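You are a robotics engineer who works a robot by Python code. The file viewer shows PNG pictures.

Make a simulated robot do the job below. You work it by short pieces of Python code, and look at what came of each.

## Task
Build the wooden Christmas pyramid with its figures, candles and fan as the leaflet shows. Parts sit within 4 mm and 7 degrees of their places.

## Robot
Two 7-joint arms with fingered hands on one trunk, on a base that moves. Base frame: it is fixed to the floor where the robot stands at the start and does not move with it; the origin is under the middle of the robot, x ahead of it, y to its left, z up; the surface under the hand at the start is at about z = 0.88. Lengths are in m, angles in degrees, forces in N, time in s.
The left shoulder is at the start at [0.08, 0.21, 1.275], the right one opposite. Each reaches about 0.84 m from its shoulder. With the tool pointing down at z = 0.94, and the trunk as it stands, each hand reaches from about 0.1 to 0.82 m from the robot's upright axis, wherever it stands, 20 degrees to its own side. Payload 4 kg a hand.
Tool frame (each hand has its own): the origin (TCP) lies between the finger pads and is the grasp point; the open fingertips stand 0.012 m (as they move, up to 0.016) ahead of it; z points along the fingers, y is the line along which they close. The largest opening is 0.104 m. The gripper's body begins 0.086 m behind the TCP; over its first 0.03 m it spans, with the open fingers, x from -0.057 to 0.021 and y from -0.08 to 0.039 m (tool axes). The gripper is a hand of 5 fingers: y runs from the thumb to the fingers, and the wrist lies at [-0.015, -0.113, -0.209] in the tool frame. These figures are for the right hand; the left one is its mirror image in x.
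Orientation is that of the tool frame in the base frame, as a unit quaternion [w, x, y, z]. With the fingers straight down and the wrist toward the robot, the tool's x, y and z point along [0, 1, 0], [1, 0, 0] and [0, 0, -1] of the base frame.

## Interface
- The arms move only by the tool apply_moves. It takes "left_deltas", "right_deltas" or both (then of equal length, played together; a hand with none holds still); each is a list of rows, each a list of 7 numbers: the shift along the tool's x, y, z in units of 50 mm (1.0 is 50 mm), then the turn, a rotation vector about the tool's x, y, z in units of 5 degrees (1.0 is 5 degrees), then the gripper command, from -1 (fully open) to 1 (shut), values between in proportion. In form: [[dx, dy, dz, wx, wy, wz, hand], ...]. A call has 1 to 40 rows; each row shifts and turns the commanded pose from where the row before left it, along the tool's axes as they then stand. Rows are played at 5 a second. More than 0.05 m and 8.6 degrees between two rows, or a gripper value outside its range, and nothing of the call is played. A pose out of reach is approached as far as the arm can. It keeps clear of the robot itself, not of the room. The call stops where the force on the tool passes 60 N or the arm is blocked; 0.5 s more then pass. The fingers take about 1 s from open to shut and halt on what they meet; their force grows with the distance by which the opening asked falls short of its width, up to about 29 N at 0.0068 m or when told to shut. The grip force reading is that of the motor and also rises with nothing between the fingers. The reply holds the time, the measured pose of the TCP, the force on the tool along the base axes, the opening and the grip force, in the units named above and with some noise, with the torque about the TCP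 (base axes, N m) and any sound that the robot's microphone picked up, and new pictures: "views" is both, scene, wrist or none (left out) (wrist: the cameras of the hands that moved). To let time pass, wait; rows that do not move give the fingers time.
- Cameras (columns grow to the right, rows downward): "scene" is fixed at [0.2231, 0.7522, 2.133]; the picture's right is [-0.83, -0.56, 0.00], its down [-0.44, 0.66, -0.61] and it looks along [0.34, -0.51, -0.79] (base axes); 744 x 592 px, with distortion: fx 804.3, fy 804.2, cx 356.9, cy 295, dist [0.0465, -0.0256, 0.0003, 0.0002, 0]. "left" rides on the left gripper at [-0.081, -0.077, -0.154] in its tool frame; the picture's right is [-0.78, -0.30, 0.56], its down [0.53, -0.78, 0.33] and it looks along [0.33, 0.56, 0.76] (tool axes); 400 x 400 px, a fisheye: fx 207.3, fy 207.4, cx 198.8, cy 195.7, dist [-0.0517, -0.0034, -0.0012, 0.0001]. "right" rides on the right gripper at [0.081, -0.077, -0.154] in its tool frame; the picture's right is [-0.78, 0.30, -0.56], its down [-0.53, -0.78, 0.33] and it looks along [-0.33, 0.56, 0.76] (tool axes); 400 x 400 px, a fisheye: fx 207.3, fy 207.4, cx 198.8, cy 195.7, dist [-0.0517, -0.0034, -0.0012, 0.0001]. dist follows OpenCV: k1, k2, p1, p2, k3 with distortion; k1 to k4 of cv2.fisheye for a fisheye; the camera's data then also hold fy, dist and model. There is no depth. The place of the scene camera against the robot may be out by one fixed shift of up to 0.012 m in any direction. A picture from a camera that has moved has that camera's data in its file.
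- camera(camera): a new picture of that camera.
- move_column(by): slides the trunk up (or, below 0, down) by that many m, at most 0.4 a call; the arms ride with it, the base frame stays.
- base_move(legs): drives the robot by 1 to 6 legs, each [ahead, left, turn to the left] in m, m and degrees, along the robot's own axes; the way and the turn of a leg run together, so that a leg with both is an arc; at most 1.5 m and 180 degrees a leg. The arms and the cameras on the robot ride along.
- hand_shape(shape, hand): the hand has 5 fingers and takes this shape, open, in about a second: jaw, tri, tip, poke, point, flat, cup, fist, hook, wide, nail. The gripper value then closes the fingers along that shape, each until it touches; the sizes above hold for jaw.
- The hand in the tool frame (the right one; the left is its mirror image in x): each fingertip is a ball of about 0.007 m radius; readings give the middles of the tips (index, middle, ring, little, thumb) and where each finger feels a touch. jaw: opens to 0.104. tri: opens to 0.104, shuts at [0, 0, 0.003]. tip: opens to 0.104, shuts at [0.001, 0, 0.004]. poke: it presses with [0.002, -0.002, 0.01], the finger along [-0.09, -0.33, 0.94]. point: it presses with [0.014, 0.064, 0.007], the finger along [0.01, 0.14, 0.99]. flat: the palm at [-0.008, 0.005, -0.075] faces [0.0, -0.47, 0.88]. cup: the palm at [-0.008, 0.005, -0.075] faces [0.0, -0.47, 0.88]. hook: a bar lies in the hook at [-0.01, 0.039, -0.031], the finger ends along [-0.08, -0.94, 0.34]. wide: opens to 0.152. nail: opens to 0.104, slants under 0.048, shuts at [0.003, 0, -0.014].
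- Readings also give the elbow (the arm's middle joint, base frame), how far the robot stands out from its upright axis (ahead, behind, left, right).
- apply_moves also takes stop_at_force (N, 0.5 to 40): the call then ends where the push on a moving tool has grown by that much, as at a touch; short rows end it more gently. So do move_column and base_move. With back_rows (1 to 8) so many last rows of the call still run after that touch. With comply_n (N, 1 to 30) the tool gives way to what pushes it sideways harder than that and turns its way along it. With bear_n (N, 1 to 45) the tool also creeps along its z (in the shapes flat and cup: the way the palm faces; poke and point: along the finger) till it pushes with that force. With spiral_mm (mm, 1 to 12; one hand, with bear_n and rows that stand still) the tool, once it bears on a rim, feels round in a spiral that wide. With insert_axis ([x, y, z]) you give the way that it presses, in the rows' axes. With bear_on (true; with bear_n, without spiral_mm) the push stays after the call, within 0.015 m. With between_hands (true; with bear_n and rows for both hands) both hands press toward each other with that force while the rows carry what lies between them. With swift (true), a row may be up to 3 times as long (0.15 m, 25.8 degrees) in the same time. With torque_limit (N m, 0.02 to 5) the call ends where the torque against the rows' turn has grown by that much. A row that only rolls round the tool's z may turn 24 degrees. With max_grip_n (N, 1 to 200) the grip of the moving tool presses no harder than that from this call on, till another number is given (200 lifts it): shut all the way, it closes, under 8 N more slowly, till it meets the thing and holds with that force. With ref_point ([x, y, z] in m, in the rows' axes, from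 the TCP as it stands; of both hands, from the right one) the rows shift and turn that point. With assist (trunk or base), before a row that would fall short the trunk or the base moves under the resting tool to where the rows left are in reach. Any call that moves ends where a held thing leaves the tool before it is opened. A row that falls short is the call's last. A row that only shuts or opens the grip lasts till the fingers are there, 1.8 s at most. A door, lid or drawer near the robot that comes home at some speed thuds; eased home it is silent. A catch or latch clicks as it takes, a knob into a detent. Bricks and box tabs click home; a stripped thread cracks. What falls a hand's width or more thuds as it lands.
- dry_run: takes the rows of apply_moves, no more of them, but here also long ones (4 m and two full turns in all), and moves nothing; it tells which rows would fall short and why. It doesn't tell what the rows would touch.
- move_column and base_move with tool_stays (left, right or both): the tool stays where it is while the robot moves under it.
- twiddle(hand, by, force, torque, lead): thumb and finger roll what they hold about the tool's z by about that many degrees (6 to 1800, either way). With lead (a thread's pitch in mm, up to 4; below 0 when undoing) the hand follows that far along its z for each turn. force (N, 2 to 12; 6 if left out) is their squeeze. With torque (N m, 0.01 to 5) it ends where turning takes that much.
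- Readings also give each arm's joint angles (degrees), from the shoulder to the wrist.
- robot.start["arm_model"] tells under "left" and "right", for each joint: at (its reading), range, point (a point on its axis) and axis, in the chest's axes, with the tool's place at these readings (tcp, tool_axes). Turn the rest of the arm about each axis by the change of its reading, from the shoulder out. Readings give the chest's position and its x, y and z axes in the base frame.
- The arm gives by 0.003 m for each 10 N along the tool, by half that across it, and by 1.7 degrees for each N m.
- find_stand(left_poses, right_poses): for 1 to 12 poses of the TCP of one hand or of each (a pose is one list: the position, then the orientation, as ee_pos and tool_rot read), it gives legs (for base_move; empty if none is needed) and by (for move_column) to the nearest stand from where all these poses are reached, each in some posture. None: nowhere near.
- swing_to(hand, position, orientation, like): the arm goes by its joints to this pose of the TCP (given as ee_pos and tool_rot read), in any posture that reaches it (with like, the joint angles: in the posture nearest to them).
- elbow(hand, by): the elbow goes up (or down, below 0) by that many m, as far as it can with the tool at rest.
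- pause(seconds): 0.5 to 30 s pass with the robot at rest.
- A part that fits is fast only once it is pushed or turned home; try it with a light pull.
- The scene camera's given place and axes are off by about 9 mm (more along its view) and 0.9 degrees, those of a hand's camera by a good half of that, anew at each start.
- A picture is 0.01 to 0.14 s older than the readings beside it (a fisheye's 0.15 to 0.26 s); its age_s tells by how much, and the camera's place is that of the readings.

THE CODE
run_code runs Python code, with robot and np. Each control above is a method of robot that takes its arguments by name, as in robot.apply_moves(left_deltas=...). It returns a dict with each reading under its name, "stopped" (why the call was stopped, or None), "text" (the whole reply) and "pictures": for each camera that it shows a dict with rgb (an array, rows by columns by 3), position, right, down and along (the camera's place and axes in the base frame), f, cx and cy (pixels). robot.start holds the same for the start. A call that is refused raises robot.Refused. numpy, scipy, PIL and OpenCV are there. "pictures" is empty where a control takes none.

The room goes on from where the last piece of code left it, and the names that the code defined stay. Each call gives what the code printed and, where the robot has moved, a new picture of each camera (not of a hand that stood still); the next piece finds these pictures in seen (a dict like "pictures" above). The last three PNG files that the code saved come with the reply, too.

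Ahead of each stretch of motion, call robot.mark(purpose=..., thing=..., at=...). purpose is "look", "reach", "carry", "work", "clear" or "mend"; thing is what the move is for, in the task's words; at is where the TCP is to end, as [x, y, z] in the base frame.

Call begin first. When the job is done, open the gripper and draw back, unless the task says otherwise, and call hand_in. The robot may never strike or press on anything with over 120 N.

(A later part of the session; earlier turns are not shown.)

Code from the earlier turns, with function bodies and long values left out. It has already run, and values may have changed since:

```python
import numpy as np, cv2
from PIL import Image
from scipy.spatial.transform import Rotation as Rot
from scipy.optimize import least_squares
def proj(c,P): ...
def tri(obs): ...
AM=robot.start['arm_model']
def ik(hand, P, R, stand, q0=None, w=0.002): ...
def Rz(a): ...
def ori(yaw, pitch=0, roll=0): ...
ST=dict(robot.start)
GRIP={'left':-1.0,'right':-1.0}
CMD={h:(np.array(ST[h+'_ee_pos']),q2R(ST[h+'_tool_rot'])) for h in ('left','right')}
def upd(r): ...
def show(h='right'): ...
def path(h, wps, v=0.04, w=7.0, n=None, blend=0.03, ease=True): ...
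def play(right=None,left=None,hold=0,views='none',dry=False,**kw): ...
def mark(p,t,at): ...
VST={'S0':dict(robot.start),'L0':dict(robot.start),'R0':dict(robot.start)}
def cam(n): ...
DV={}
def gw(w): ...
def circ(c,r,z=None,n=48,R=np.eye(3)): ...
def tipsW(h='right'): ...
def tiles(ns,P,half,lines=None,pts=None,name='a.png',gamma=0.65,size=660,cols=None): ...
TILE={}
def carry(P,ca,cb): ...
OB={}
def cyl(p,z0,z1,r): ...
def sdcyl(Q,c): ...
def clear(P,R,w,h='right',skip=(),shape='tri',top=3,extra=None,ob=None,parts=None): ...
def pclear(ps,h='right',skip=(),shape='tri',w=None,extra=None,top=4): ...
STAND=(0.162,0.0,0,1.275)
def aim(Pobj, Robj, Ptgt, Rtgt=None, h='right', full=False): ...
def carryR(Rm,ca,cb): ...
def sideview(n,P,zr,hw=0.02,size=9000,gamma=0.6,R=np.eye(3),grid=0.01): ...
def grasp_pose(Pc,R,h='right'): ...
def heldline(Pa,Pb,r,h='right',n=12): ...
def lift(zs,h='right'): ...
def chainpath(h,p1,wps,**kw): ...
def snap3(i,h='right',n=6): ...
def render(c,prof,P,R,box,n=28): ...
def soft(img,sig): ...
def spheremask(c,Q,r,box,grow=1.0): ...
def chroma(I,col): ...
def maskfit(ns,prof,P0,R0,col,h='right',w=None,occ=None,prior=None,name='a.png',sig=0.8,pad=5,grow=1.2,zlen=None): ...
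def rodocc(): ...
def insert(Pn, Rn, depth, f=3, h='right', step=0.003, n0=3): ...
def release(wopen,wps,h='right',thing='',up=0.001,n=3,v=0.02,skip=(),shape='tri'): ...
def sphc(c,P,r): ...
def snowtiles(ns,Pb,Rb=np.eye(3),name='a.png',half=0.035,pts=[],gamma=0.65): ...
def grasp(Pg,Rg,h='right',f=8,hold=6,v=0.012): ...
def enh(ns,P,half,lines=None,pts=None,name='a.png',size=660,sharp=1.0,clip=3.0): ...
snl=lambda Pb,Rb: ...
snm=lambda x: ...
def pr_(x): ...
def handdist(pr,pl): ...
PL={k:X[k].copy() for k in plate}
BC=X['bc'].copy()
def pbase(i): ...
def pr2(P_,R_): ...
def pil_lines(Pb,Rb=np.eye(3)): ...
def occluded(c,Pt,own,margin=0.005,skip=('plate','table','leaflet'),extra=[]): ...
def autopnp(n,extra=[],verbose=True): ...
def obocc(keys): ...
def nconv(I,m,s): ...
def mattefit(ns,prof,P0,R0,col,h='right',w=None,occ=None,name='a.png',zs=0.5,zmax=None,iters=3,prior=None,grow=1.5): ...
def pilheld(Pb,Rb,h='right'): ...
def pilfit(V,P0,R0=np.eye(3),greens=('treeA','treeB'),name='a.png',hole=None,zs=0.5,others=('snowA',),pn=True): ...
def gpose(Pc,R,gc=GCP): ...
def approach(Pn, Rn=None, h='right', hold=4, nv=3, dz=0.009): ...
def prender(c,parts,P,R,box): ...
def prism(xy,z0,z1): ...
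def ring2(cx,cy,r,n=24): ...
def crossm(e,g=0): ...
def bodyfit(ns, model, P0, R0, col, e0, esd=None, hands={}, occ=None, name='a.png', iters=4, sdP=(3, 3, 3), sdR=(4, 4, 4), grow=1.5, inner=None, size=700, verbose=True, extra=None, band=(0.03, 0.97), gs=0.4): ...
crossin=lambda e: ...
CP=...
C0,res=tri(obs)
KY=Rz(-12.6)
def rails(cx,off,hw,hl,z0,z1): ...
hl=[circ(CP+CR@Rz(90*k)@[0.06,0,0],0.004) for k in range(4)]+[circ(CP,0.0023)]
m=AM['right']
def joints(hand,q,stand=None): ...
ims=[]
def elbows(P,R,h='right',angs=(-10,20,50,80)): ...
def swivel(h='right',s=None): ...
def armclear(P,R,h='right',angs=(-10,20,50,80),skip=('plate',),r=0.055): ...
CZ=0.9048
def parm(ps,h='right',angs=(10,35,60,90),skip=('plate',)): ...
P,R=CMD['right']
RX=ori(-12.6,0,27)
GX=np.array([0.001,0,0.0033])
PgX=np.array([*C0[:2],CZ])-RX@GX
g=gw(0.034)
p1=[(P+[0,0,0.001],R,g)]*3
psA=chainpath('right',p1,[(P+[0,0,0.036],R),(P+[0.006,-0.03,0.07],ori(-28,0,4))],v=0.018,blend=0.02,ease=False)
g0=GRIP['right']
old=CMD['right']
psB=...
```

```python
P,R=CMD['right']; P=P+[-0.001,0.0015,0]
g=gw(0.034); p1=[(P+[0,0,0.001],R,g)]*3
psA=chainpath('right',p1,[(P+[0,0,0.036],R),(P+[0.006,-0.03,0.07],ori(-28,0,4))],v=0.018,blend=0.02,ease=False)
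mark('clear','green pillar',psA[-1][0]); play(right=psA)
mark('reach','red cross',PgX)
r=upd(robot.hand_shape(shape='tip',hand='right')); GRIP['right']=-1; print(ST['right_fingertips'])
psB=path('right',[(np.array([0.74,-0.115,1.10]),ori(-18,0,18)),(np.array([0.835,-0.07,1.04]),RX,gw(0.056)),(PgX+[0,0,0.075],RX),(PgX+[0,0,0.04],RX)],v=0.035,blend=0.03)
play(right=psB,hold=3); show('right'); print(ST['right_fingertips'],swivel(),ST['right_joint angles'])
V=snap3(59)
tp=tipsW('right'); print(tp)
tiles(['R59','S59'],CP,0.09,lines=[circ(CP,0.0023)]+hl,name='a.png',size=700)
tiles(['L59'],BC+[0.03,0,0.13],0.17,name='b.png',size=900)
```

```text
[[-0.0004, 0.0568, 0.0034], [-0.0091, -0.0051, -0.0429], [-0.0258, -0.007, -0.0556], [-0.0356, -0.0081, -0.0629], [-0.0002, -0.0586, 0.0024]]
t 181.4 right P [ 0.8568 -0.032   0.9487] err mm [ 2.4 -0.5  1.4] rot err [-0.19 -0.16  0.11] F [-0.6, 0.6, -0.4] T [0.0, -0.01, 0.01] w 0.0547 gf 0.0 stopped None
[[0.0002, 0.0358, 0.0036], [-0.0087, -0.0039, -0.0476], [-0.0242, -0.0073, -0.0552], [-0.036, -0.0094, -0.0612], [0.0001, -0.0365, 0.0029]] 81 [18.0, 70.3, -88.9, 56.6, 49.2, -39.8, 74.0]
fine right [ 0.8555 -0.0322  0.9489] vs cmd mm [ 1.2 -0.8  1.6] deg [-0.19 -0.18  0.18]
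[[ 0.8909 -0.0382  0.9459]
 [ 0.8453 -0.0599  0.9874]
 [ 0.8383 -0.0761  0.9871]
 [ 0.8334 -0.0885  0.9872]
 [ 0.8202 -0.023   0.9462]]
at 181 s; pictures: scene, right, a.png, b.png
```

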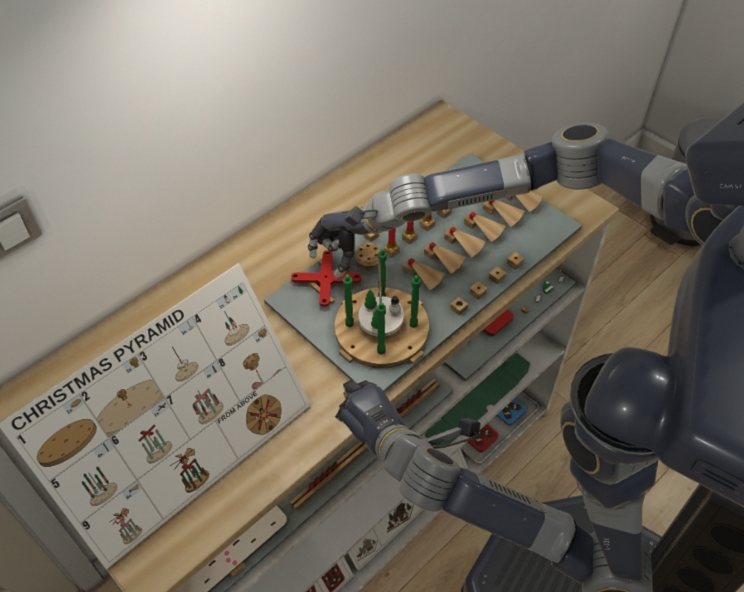

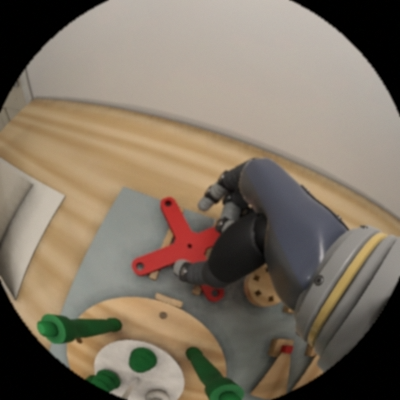

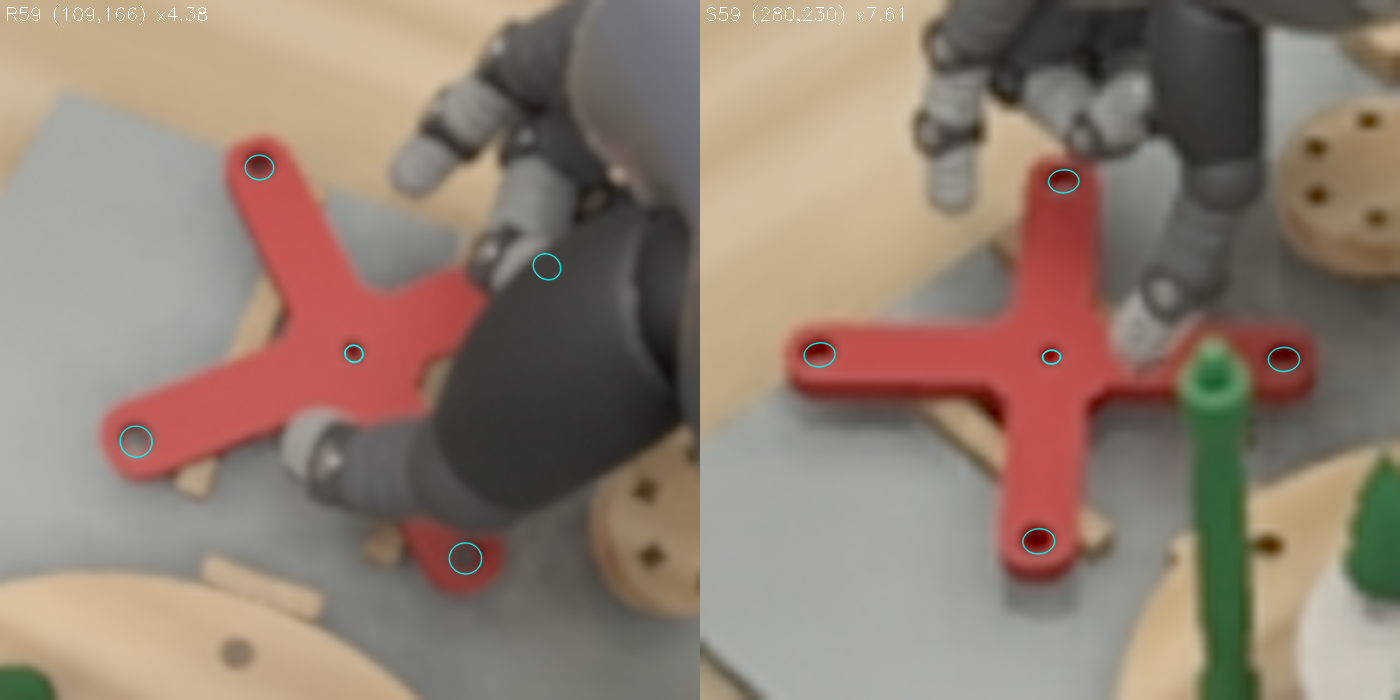

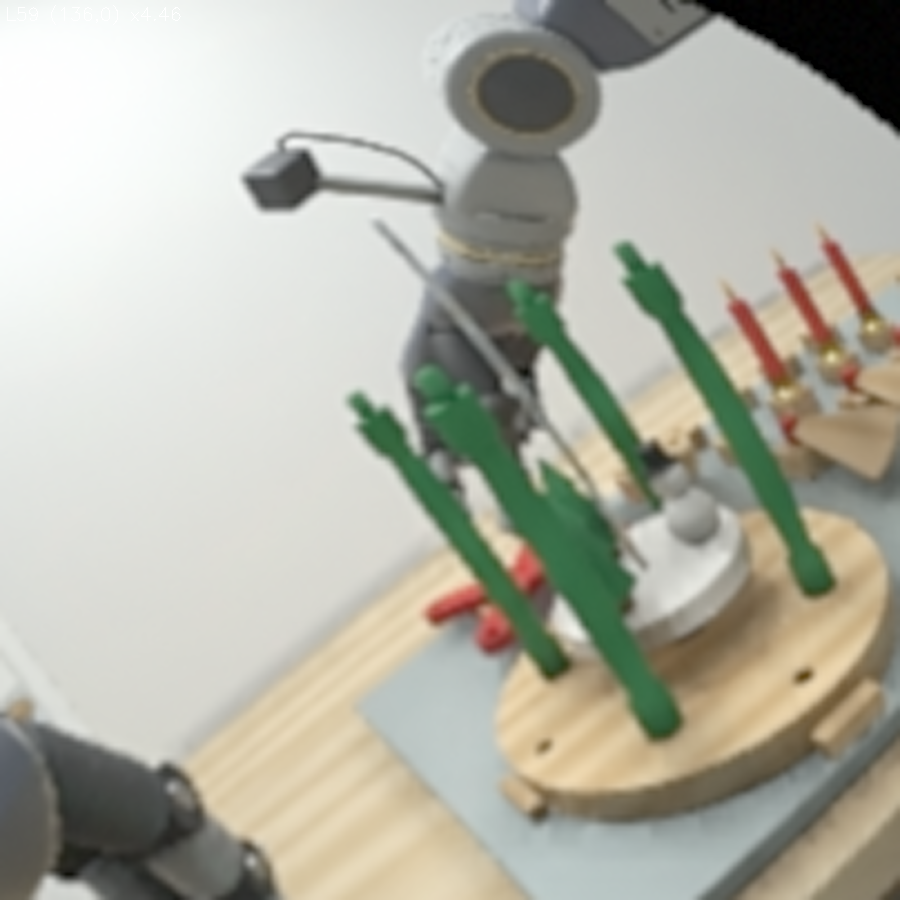

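```python
P,R=CMD['right']; mid=(tp[0]+tp[4])/2
Pg=P+(np.array([*C0[:2],CZ])-mid)+[0.0005,-0.0003,0.0006]
ps=path('right',[(Pg,RX)],v=0.011); print(len(ps),pclear(ps,shape='tip'),parm(ps,angs=(60,81,95)))
play(right=ps,hold=2,stop_at_force=6); show('right')
V=snap3(60); tp=tipsW('right'); print(tp[[0,4]],((tp[0]+tp[4])/2-[*C0[:2],CZ])*1000)
tiles(['R60','S60'],CP,0.06,lines=[circ(CP,0.0023)]+[circ(tp[i],0.007) for i in (0,4)],name='a.png',size=700)
```

```text
6 [(8.6, 'table', 'thumb', 5), (14.1, 'hub', 'little', 5), (17.9, 'p_fr', 'wrist', 5), (19.4, 'plate', 'thumb', 5)] (49, 'p_fr', 60, 5)
t 183.7 right P [ 0.8552 -0.0309  0.9078] err mm [-0.2  0.2 -0.4] rot err [ 0.1   0.11 -0.07] F [0.5, -0.1, -0.1] T [0.02, 0.0, 0.04] w 0.0547 gf 0.1 stopped None
fine right [ 0.8556 -0.0312  0.9082] vs cmd mm [ 0.2 -0.1 -0. ] deg [ 0.12  0.14 -0.08]
[[ 0.8909 -0.0373  0.905 ]
 [ 0.8203 -0.0218  0.9058]] [ 0.691  -0.3966  0.595 ]
at 184 s; pictures: scene, right, a.png
```

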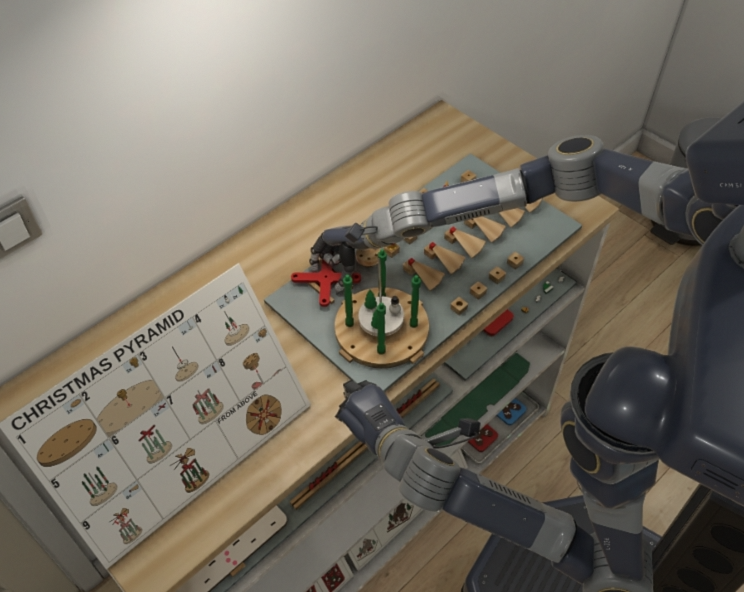

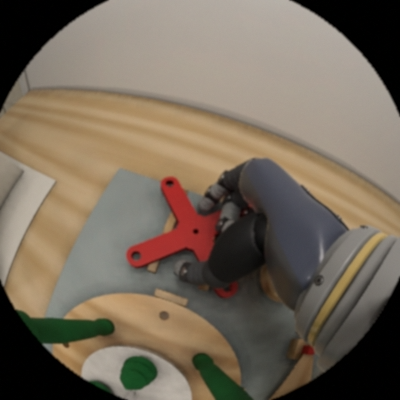

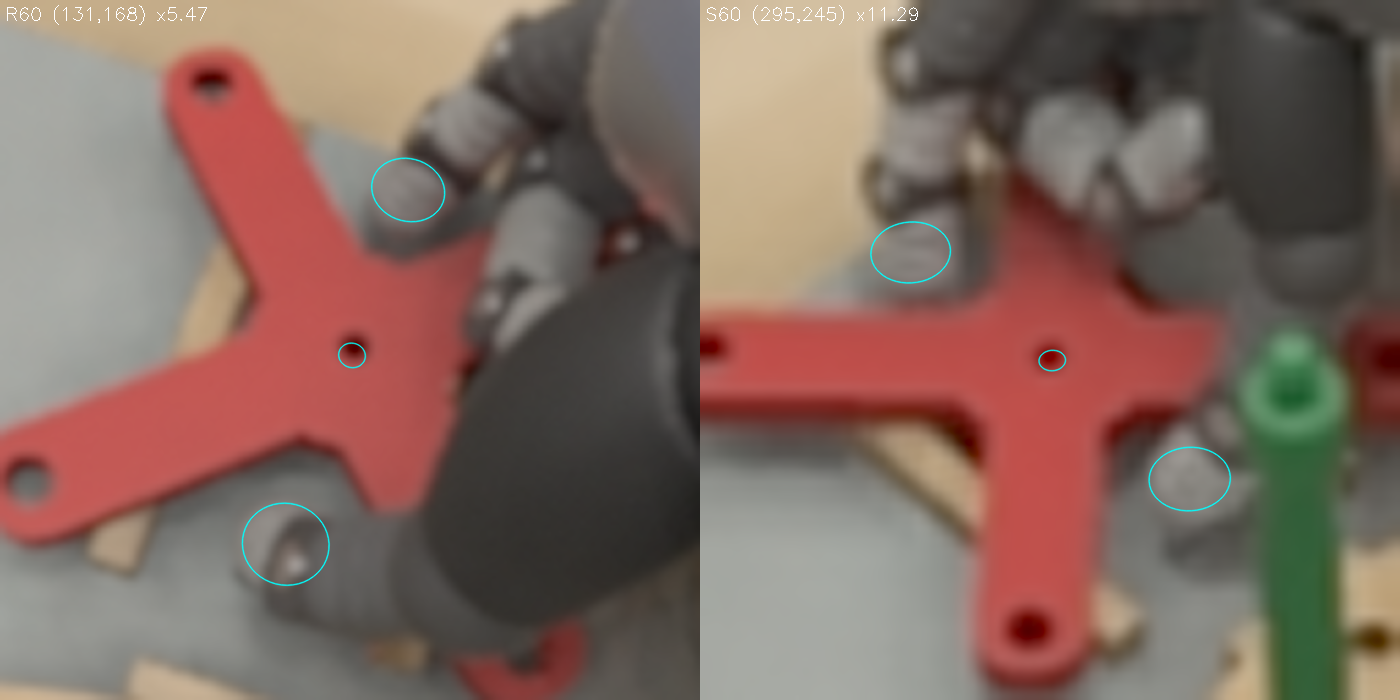

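```python
P,R=CMD['right']
play(right=[(P,R,1)],hold=6,max_grip_n=12); show('right'); print(ST['right_fingertips'],ST.get('right_touch'))
V=snap3(61); tp=tipsW('right'); print(tp[[0,4]])
CE=np.array([0.0104,0.0193,0.0056,0.059])
P1,R1,_=bodyfit(['R61','S61'],crossm,np.array([*C0[:2],0.9077]),Rz(32.3),'red',CE,hands={'right':(0.038,'tip')},occ=[obocc(['p_fl','p_fr'])],inner=crossin,sdR=(1,1,3),sdP=(2,2,0.5))
P,R=CMD['right']; print('in tool',(P1-P)@R*1000)
```

```text
t 186.2 right P [ 0.8553 -0.0309  0.908 ] err mm [-0.3  0.3 -0.2] rot err [-0.02 -0.03  0.01] F [-0.6, -0.5, 0.7] T [-0.02, 0.0, -0.01] w 0.0297 gf 11.7 stopped None
[[0.0002, 0.0199, 0.0044], [-0.0092, -0.003, -0.0587], [-0.026, -0.0059, -0.0645], [-0.0364, -0.0063, -0.0689], [0.0001, -0.0234, 0.0021]] [[0.0009, 0.0177, 0.0035], None, None, None, [0.0, -0.0191, 0.0012]]
fine right [ 0.8556 -0.0312  0.9084] vs cmd mm [ 0.1 -0.   0.2] deg [-0.02 -0.03  0.01]
[[ 0.8755 -0.0335  0.9045]
 [ 0.833  -0.0251  0.9066]]
fit P [ 0.8546 -0.0291  0.9079] shift [-0.23  0.02  0.24] tilt [ 0.44 -0.24] yaw 33.67 e [10.4 19.3  5.6 59. ] g [-0.01 -0.2 ] sd [0.1  0.09 0.26 0.36 0.19 0.08] cost 40.5
in tool [ 1.4212 -1.4273  1.2526]
at 186 s; pictures: scene, right, a.png
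```

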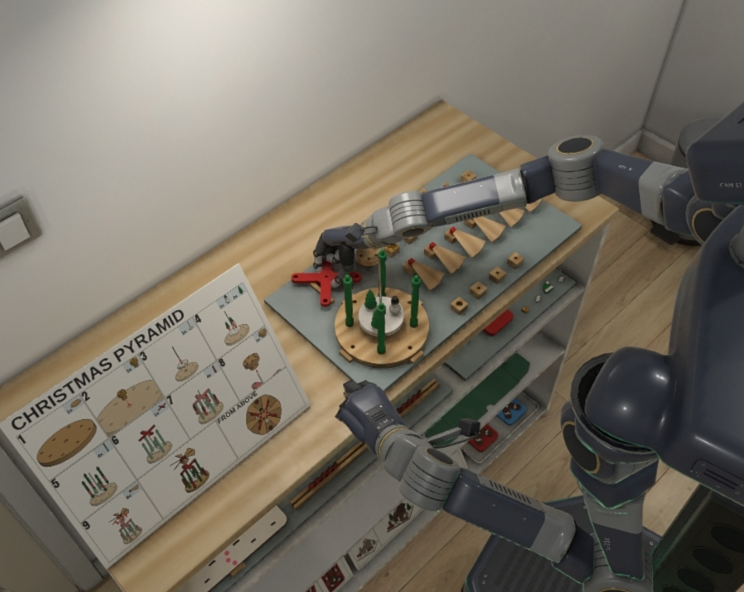

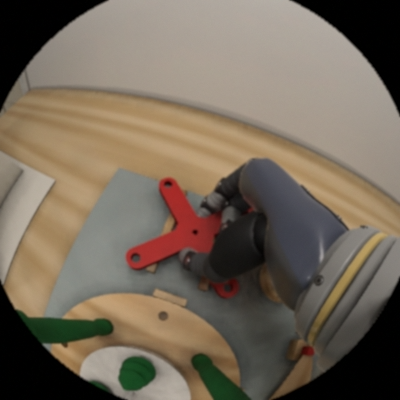

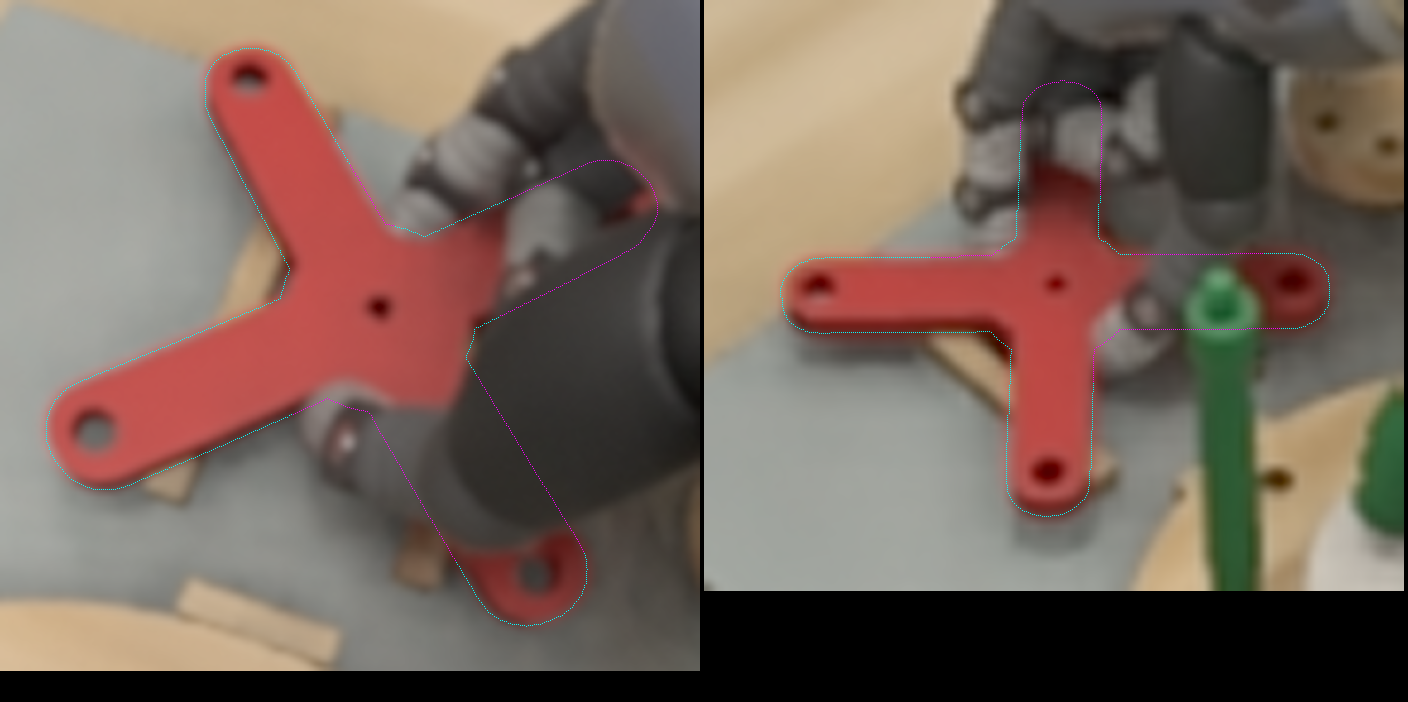

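```python
ang=[(np.degrees(np.arctan2(*(PL[k]-BC)[1::-1])))%90 for k in ('p_fl','p_nl','p_nr','p_fr')]; print(ang,[np.linalg.norm((PL[k]-BC)[:2]) for k in ('p_fl','p_nl','p_nr','p_fr')])
YAWP=float(np.mean(ang))
def crossheld(Pc,Rc,h='right'):
    P,R=CMD[h]; q=np.vstack([np.linspace([0,0,-0.003],Rz(90*k)@[0.06,0,-0.003],8)+Rz(90*k)@[0,s,0] for k in range(4) for s in (-0.007,0,0.007)])@Rc.T+Pc
    return ((q-P)@R,np.full(len(q),0.004))
ex=crossheld(P1,R1)
Pn,Rn=aim(P1,R1,np.array([*BC[:2],1.114]),Rz(YAWP))
p1=lift([0.002,0.006,0.014,0.026])
wps=[(np.r_[P[:2]+[0.002,-0.002],1.10],R),(np.array([0.80,-0.02,1.14]),Rn),(Pn+[0,0,0.024],Rn),(Pn,Rn)]
ps=chainpath('right',p1,wps,v=0.03,blend=0.03)
print(len(ps),pclear(ps,extra=ex,w=0.03,shape='tip',top=8),parm(ps)); print(handdist(ps,[(*CMD['left'],0)])[-3:])
print(play(right=ps,dry=True))
RT=np.array([*BC[:2],1.098])
tiles(['L59','S59','R58','R55'],RT,0.012,lines=[np.array([RT,RT-[0,0,0.03]]),circ(RT,0.001)],name='a.png',size=450)
```

```text
[np.float64(32.55391497290264), np.float64(32.32882266510431), np.float64(32.04750141121369), np.float64(32.59125929400976)] [np.float64(0.059915560896696765), np.float64(0.06019388362612856), np.float64(0.060299351493022235), np.float64(0.06013716684394908)]
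19 [(7.0, 'spindle', 'held', 18), (9.4, 'table', 'thumb', 0), (14.2, 'hub', 'little', 0), (18.5, 'p_fr', 'wrist', 0), (20.5, 'plate', 'held', 0), (55.4, 'p_fl', 'held', 5), (60.3, 'p_nl', 'held', 18), (60.3, 'p_nr', 'held', 18)] (40, 'p_fr', 10, 0)
[207, 197, 193]
every row is in reach
right fingertips at the last pose, as now bent (base frame): [[0.721, 0.002, 1.109], [0.689, -0.027, 1.16], [0.682, -0.043, 1.158], [0.679, -0.055, 1.157], [0.679, 0.012, 1.11]]
at 186 s; pictures: scene, a.png
```

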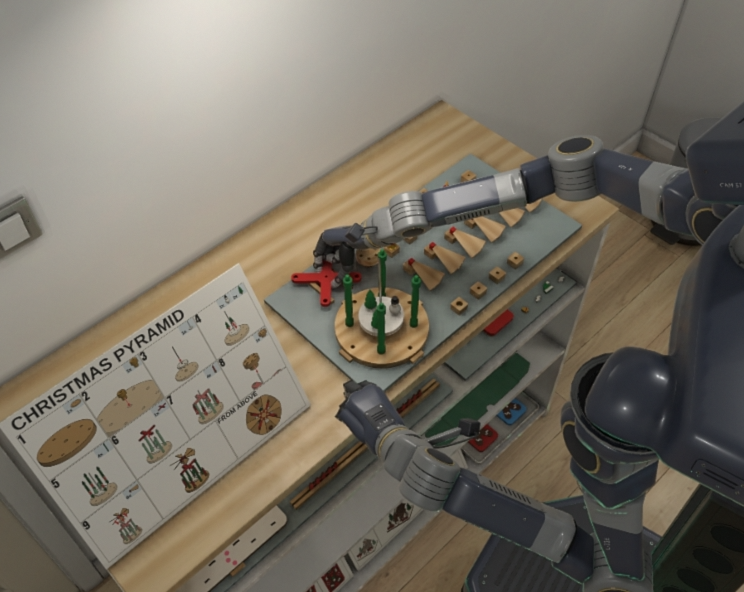

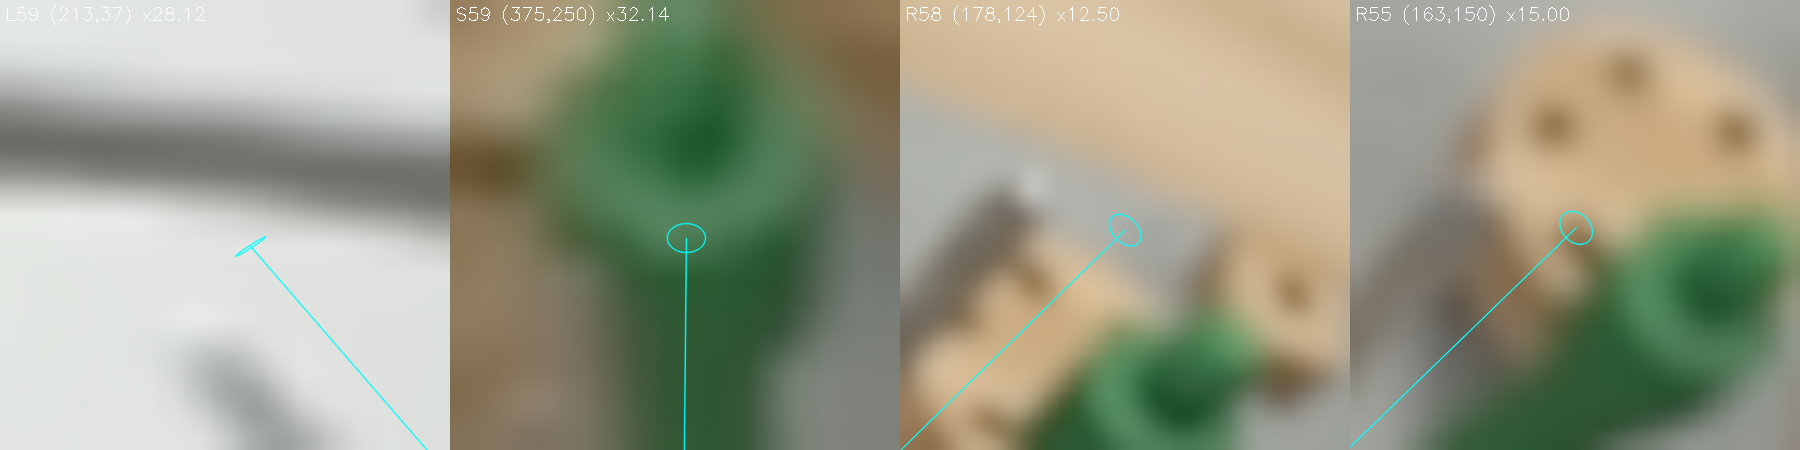

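```python
RT0=RT+[0.003,0.004,-0.001]
ns=['L58','S61','R58','R56','R52','R41']
ims=[]
for grp in (ns[:3],ns[3:]):
    tiles(grp,RT0,0.016,lines=[np.array([RT0,np.r_[BC[:2],0.917]*0.2+RT0*0.8])],name='t.png',size=450); ims.append(np.array(Image.open('t.png')))
Image.fromarray(np.vstack(ims)).save('a.png')
```

```text
at 186 s; pictures: t.png, a.png
```

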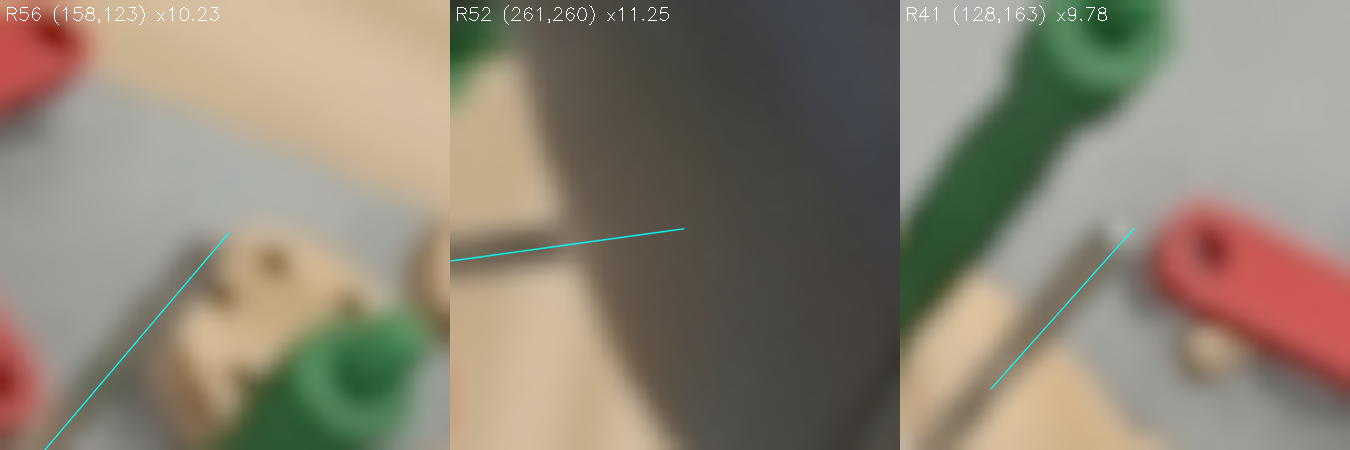

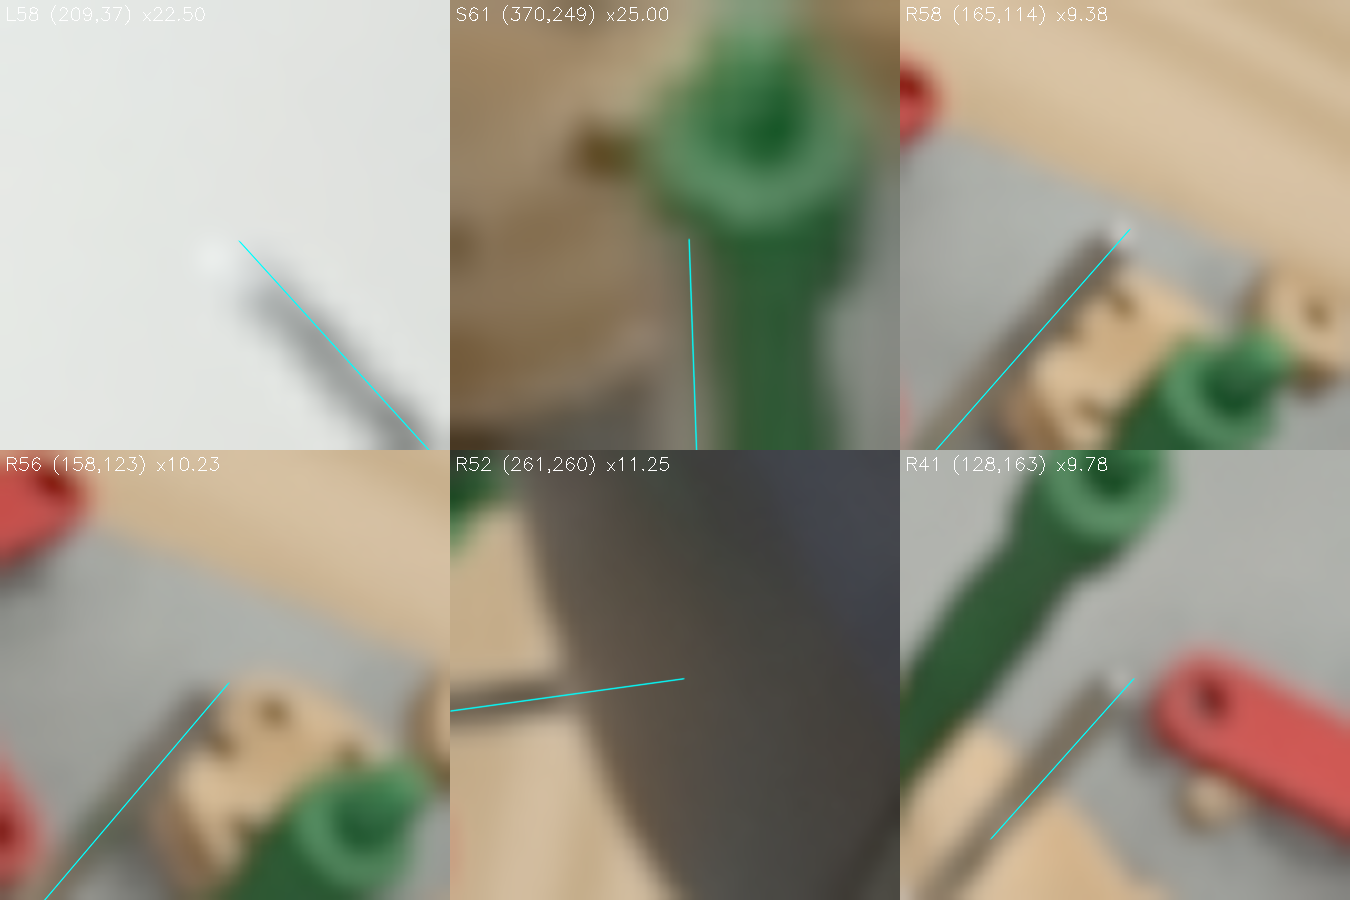

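```python
RT,res=tri([(cam('L58'),TILE['L58'](212,252)),(cam('R58'),TILE['R58'](221,229)),(cam('R41'),TILE['R41'](220,228)),(cam('R56'),TILE['R56'](222,226))]); print(RT,res,(RT-BC)*1000)
P,R=CMD['right']
Pn,Rn=aim(P1,R1,np.array([*RT[:2],1.115]),Rz(YAWP))
wps=[(np.r_[P[:2]+[0.002,-0.002],1.10],R),(np.array([0.80,-0.018,1.14]),Rn),(Pn+[0,0,0.024],Rn),(Pn,Rn)]
ps=chainpath('right',p1,wps,v=0.03,blend=0.03)
mark('carry','red cross',Pn-[0,0,0.074]); play(right=ps,hold=4); show('right'); print(ST['right_fingertips'],ST.get('right_touch'))
V=snap3(62)
for n in V: autopnp(n,[cyl(RT,1.10,1.12,0.03)])
P2,R2,_=bodyfit(V,crossm,carry(P1,cam('R61'),cam('R62')),carryR(R1,cam('R61'),cam('R62')),'red',CE,hands={'right':(0.03,'tip')},inner=crossin,sdR=(4,4,3),sdP=(2,2,2))
print('centre-tip',(P2-R2[:,2]*CE[2]-RT)*1000)
```

```text
[0.7045 0.0114 1.0972] [array([ 0.7, -0.3]), array([-0.3, -0.3]), array([ 0.5, -1.2]), array([-0.5,  0.4])] [  2.8825   5.0507 190.9725]
t 190.7 right P [0.7041 0.0096 1.1135] err mm [-1.3  0.3 -2. ] rot err [-0.14 -0.05 -0.01] F [-0.7, 0.1, -1.0] T [-0.02, 0.02, -0.01] w 0.03 gf 12.1 stopped None
[[0.0002, 0.0199, 0.0044], [-0.0092, -0.0021, -0.0586], [-0.0254, -0.0041, -0.065], [-0.0373, -0.0046, -0.0707], [-0.0007, -0.023, 0.0021]] [[-0.0003, 0.0164, 0.0044], None, None, None, [-0.0007, -0.019, 0.001]]
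fine right [0.7038 0.0088 1.1136] vs cmd mm [-1.7 -0.5 -1.9] deg [-0.18 -0.1  -0.06]
R62 dv [-1.2 -1.8  1.6 10.  -4.9 -1.6] {'c_left': 0.1, 'c_right': 2.25}
L62 dv [ 0.1  0.8 -0.8 -0.9  0.1  0.2] {'c_left': 0.05, 'c_near': 0.05}
S62 dv [-0.   0.1 -0.  -0.1 -0.  -0. ] {'c_left': 0.06, 'c_near': 0.04}
fit P [0.7067 0.0124 1.1128] shift [-0.17 -0.96 -0.5 ] tilt [-0.45 -1.37] yaw 32.94 e [10.4 19.3  5.6 59. ] g [-0.07  0.02 -0.04] sd [0.06 0.05 0.07 0.12 0.09 0.06] cost 531.6
centre-tip [2.2274 1.0768 9.9824]
at 191 s; pictures: scene, right, a.png
```

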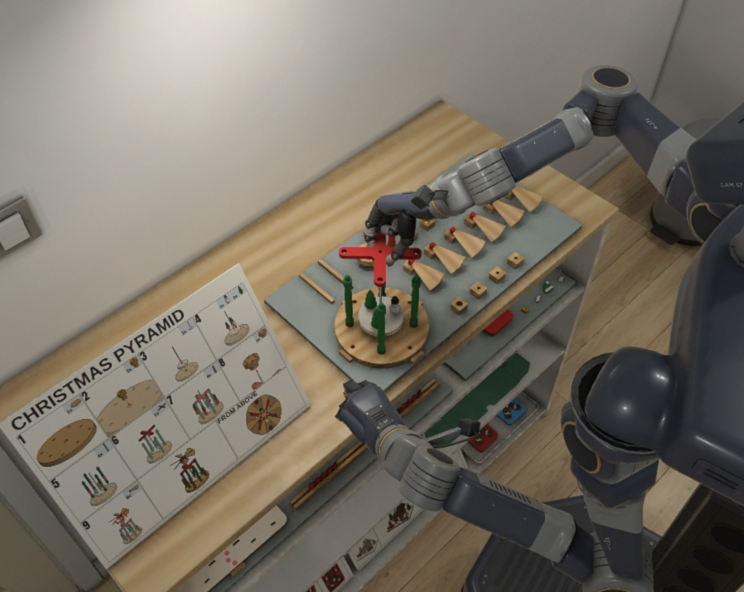

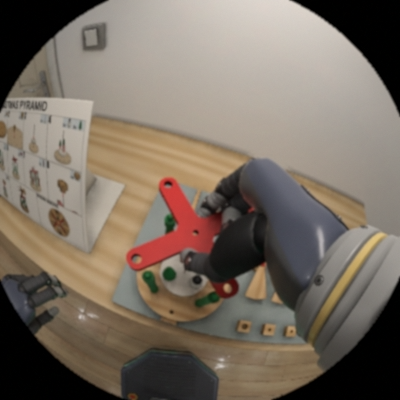

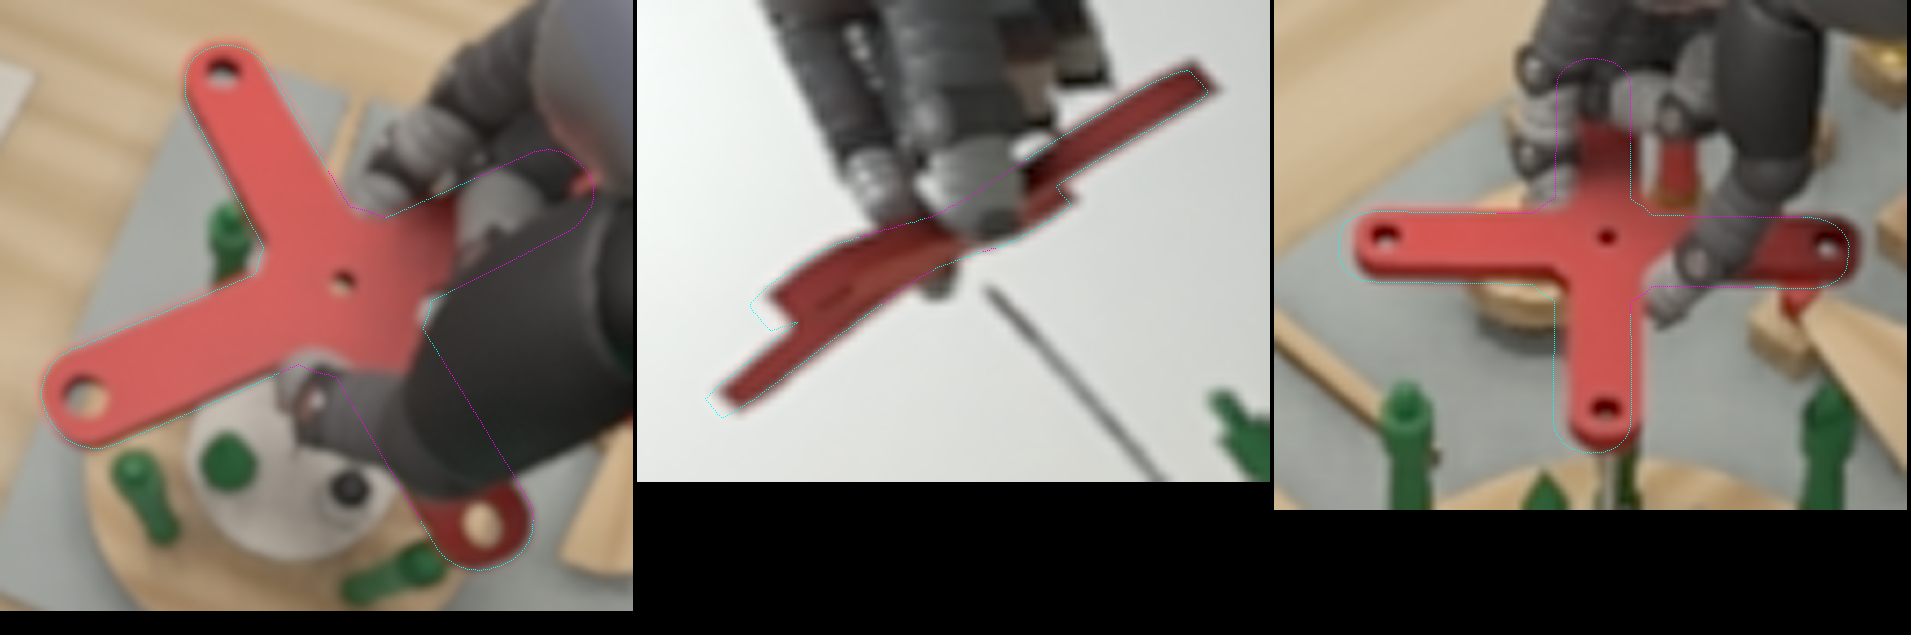

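```python
DV.pop('R62'); 
tiles(['R62'],BC,0.12,lines=[circ(PL[k],0.003) for k in PL]+sum([pil_lines(PL[k])[:2] for k in ('p_fl','p_nl','p_nr','p_fr')],[]),name='b.png',size=800)
P2,R2,_=bodyfit(V,crossm,carry(P1,cam('R61'),cam('R62')),carryR(R1,cam('R61'),cam('R62')),'red',CE,hands={'right':(0.03,'tip')},inner=crossin,sdR=(4,4,3),sdP=(2,2,2))
print('centre-tip',(P2-R2[:,2]*CE[2]-RT)*1000)
```

```text
fit P [0.7033 0.0104 1.1124] shift [ 0.45 -0.61 -0.63] tilt [-0.55 -0.67] yaw 32.82 e [10.4 19.3  5.6 59. ] g [-0.01  0.27 -0.2 ] sd [0.05 0.05 0.06 0.1  0.08 0.05] cost 206.5
centre-tip [-1.1471 -1.0166  9.6608]
at 191 s; pictures: b.png, a.png
```

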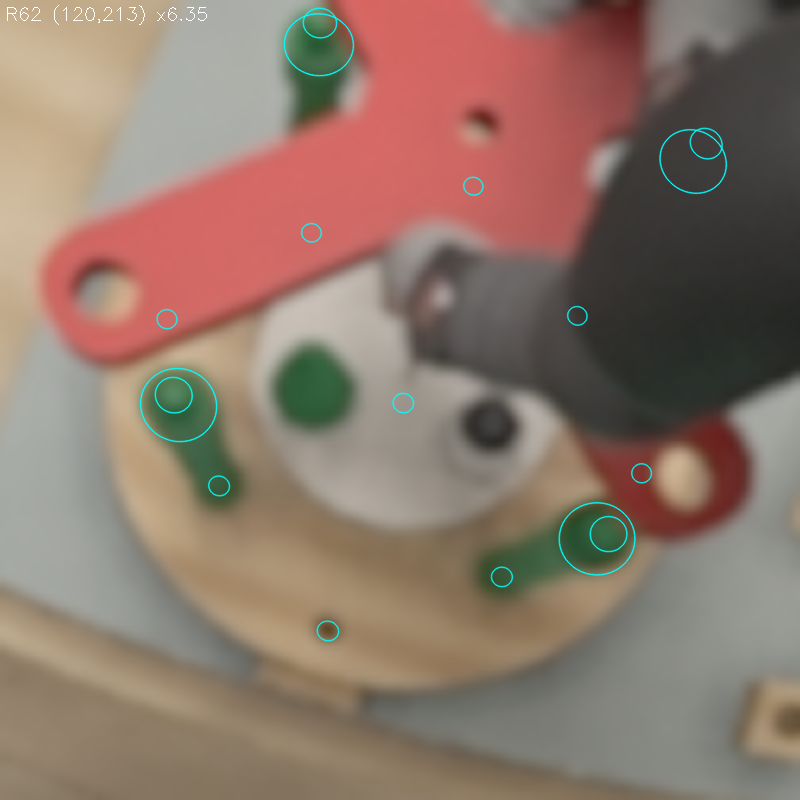

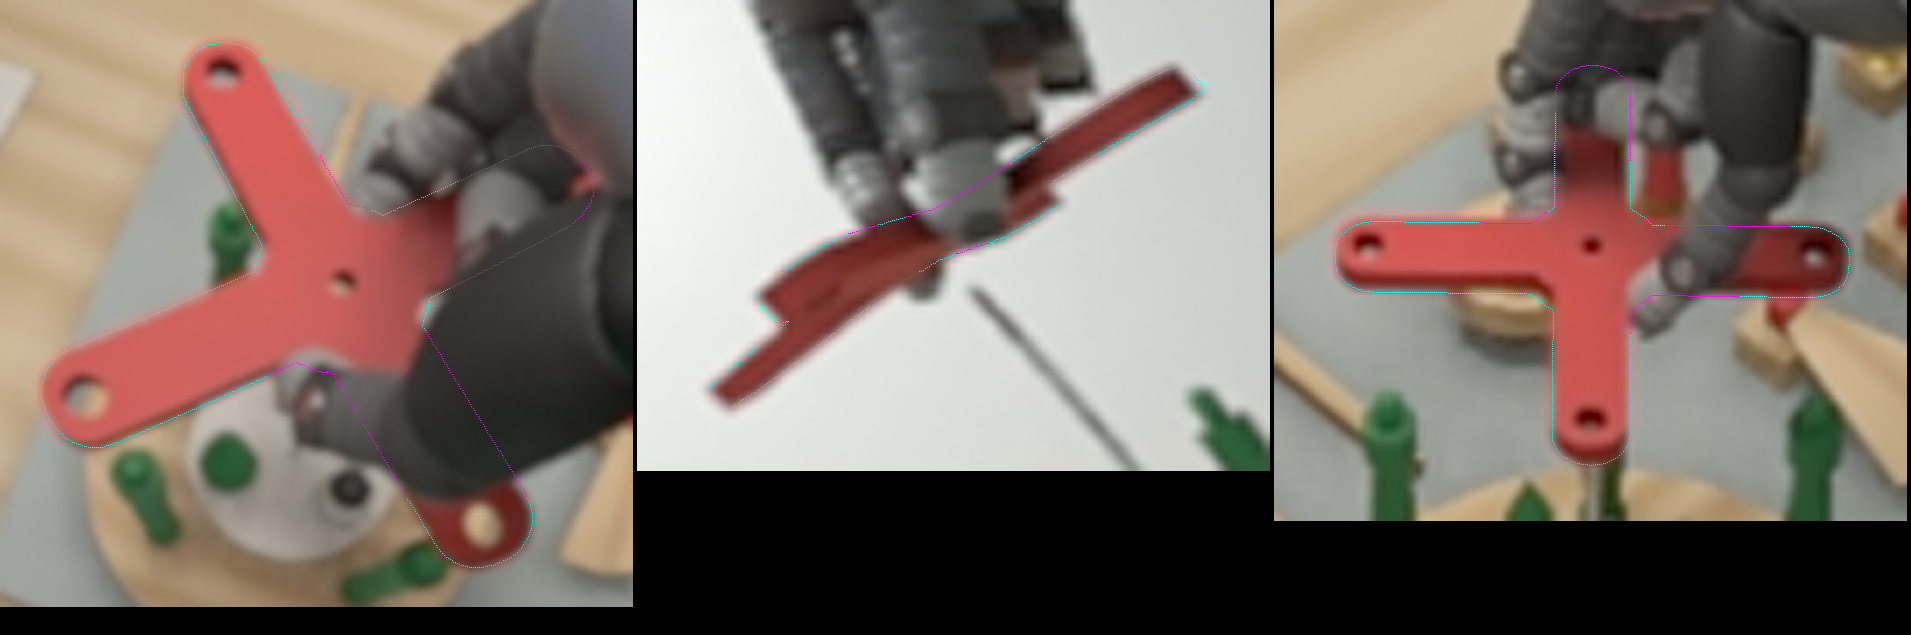

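```python
from scipy.ndimage import map_coordinates
def rodpts(n,A,Bt,zs,hwmm=4.5,rmm=1.6):
    c=cam(n); out=[]; g=c['f32'].astype(float)
    for z in zs:
        u=(z-A[2])/(Bt[2]-A[2]); Q=A+(Bt-A)*u; uv=proj(c,[Q,Q+(Bt-A)*0.01]); t=uv[1]-uv[0]; t/=np.linalg.norm(t); nn=np.array([-t[1],t[0]])
        ppm=c['f']*1e-3/np.linalg.norm(Q-c['position']); hw=max(3.2,hwmm*ppm); s=np.linspace(-hw,hw,41)
        pr=np.mean([[map_coordinates(g[...,k],(uv[0]+t*a+s[:,None]*nn).T[::-1],order=1) for k in range(3)] for a in (-1,0,1)],0).T
        l,r_=pr[:3].mean(0),pr[-3:].mean(0)
        if np.linalg.norm(l-r_)>22: continue
        d=np.linalg.norm(pr-(l+(r_-l)*np.linspace(0,1,41)[:,None]),axis=1)
        if d.max()<28: continue
        w=np.clip(d-0.25*d.max(),0,None); m=(w*s).sum()/w.sum(); out.append((n,z,uv[0]+m*nn,nn,m/ppm,d.sum()/d.max()*(s[1]-s[0])/ppm))
    return out
def rodfit(ns,A,Bt,zs):
    for it in range(2):
        ob=sum([rodpts(n,A,Bt,zs) for n in ns],[])
        def f(x):
            A_,B_=A+[x[0],x[1],0],Bt+[x[2],x[3],0]
            return np.r_[[(proj(cam(n),A_+(B_-A_)*(z-A[2])/(Bt[2]-A[2]))[0]-u)@nn/0.2 for n,z,u,nn,m,w in ob],(A_-BC)[:2]/0.0003]
        s=least_squares(f,np.zeros(4),x_scale=1e-3,loss='soft_l1'); A=A+[*s.x[:2],0]; Bt=Bt+[*s.x[2:],0]
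    e=f(s.x)
    for n in ns:
        k=[i for i,o in enumerate(ob) if o[0]==n]
        if k: print(n,len(k),'res px',round(np.median(e[k])*0.2,2),'width mm',round(np.median([ob[i][5] for i in k]),1))
    print('tip-BC',((Bt-BC)*1000).round(2)); return A,Bt
RA,RTf=rodfit(['L62','L58','R52','R47','R48','R41','R42','R58','R56'],np.r_[BC[:2],0.905],RT,np.arange(1.0,1.092,0.004))
print((P2-R2[:,2]*CE[2]-RTf)*1000)
```

```text
L62 24 res px 0.16 width mm 3.9
L58 24 res px 0.05 width mm 3.9
R52 6 res px -0.05 width mm 3.6
R47 10 res px -0.08 width mm 3.5
R48 9 res px -0.03 width mm 3.5
R41 6 res px 0.34 width mm 3.7
R42 6 res px 0.04 width mm 3.7
R58 7 res px -0.43 width mm 3.8
R56 8 res px -0.69 width mm 3.8
tip-BC [  4.16   4.59 190.97]
[-2.4269 -0.5541  9.6608]
at 191 s; pictures: none, as the robot has not moved
```

```python
RT=np.array([BC[0]+0.0038,BC[1]+0.0048,1.0972])
P,R=CMD['right']; d=RT+[0,0,0.002]-(P2-R2[:,2]*CE[2])+[-0.0006,-0.0002,-0.0005]
approach(P+d,dz=0.005)
V=snap3(63)
for n in V[1:]: autopnp(n,[cyl(RT,1.10,1.12,0.03)])
P3,R3,_=bodyfit(V,crossm,carry(P2,cam('R62'),cam('R63')),carryR(R2,cam('R62'),cam('R63')),'red',CE,hands={'right':(0.03,'tip')},inner=crossin,sdR=(2,2,2),sdP=(2,2,2),iters=2)
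print('centre-tip',(P3-R3[:,2]*CE[2]-RT)*1000)
tiles(V,RT+[0,0,0.004],0.014,lines=[circ(P3,0.0023),circ(P3-R3[:,2]*CE[2],0.0023),np.array([RT,RT-[0,0,0.01]])],name='b.png',size=500)
```

```text
t 192.6 right P [0.7059 0.0119 1.1046] err mm [ 0.7  2.5 -0.8] rot err [0.04 0.05 0.05] F [-0.6, 0.0, 0.2] T [-0.01, 0.0, -0.03] w 0.03 gf 11.6 stopped None
fine right [0.7057 0.0117 1.1053] vs cmd mm [ 0.4  2.3 -0.1] deg [0.05 0.07 0.04]
L63 dv [-0.2  0.6 -1.1 -1.1 -0.1 -0.2] {'c_left': 0.09, 'c_near': 0.08}
S63 dv [-0.   0.1 -0.  -0.1 -0.  -0. ] {'c_left': 0.05, 'c_near': 0.04}
fit P [0.7052 0.0131 1.1039] shift [ 0.02 -0.09 -0.28] tilt [-0.21 -1.07] yaw 32.48 e [10.4 19.3  5.6 59. ] g [ 0.02  0.16 -0.55] sd [0.05 0.05 0.06 0.1  0.08 0.05] cost 353.6
centre-tip [-0.185   2.0074  1.0787]
at 193 s; pictures: scene, right, a.png, b.png
```

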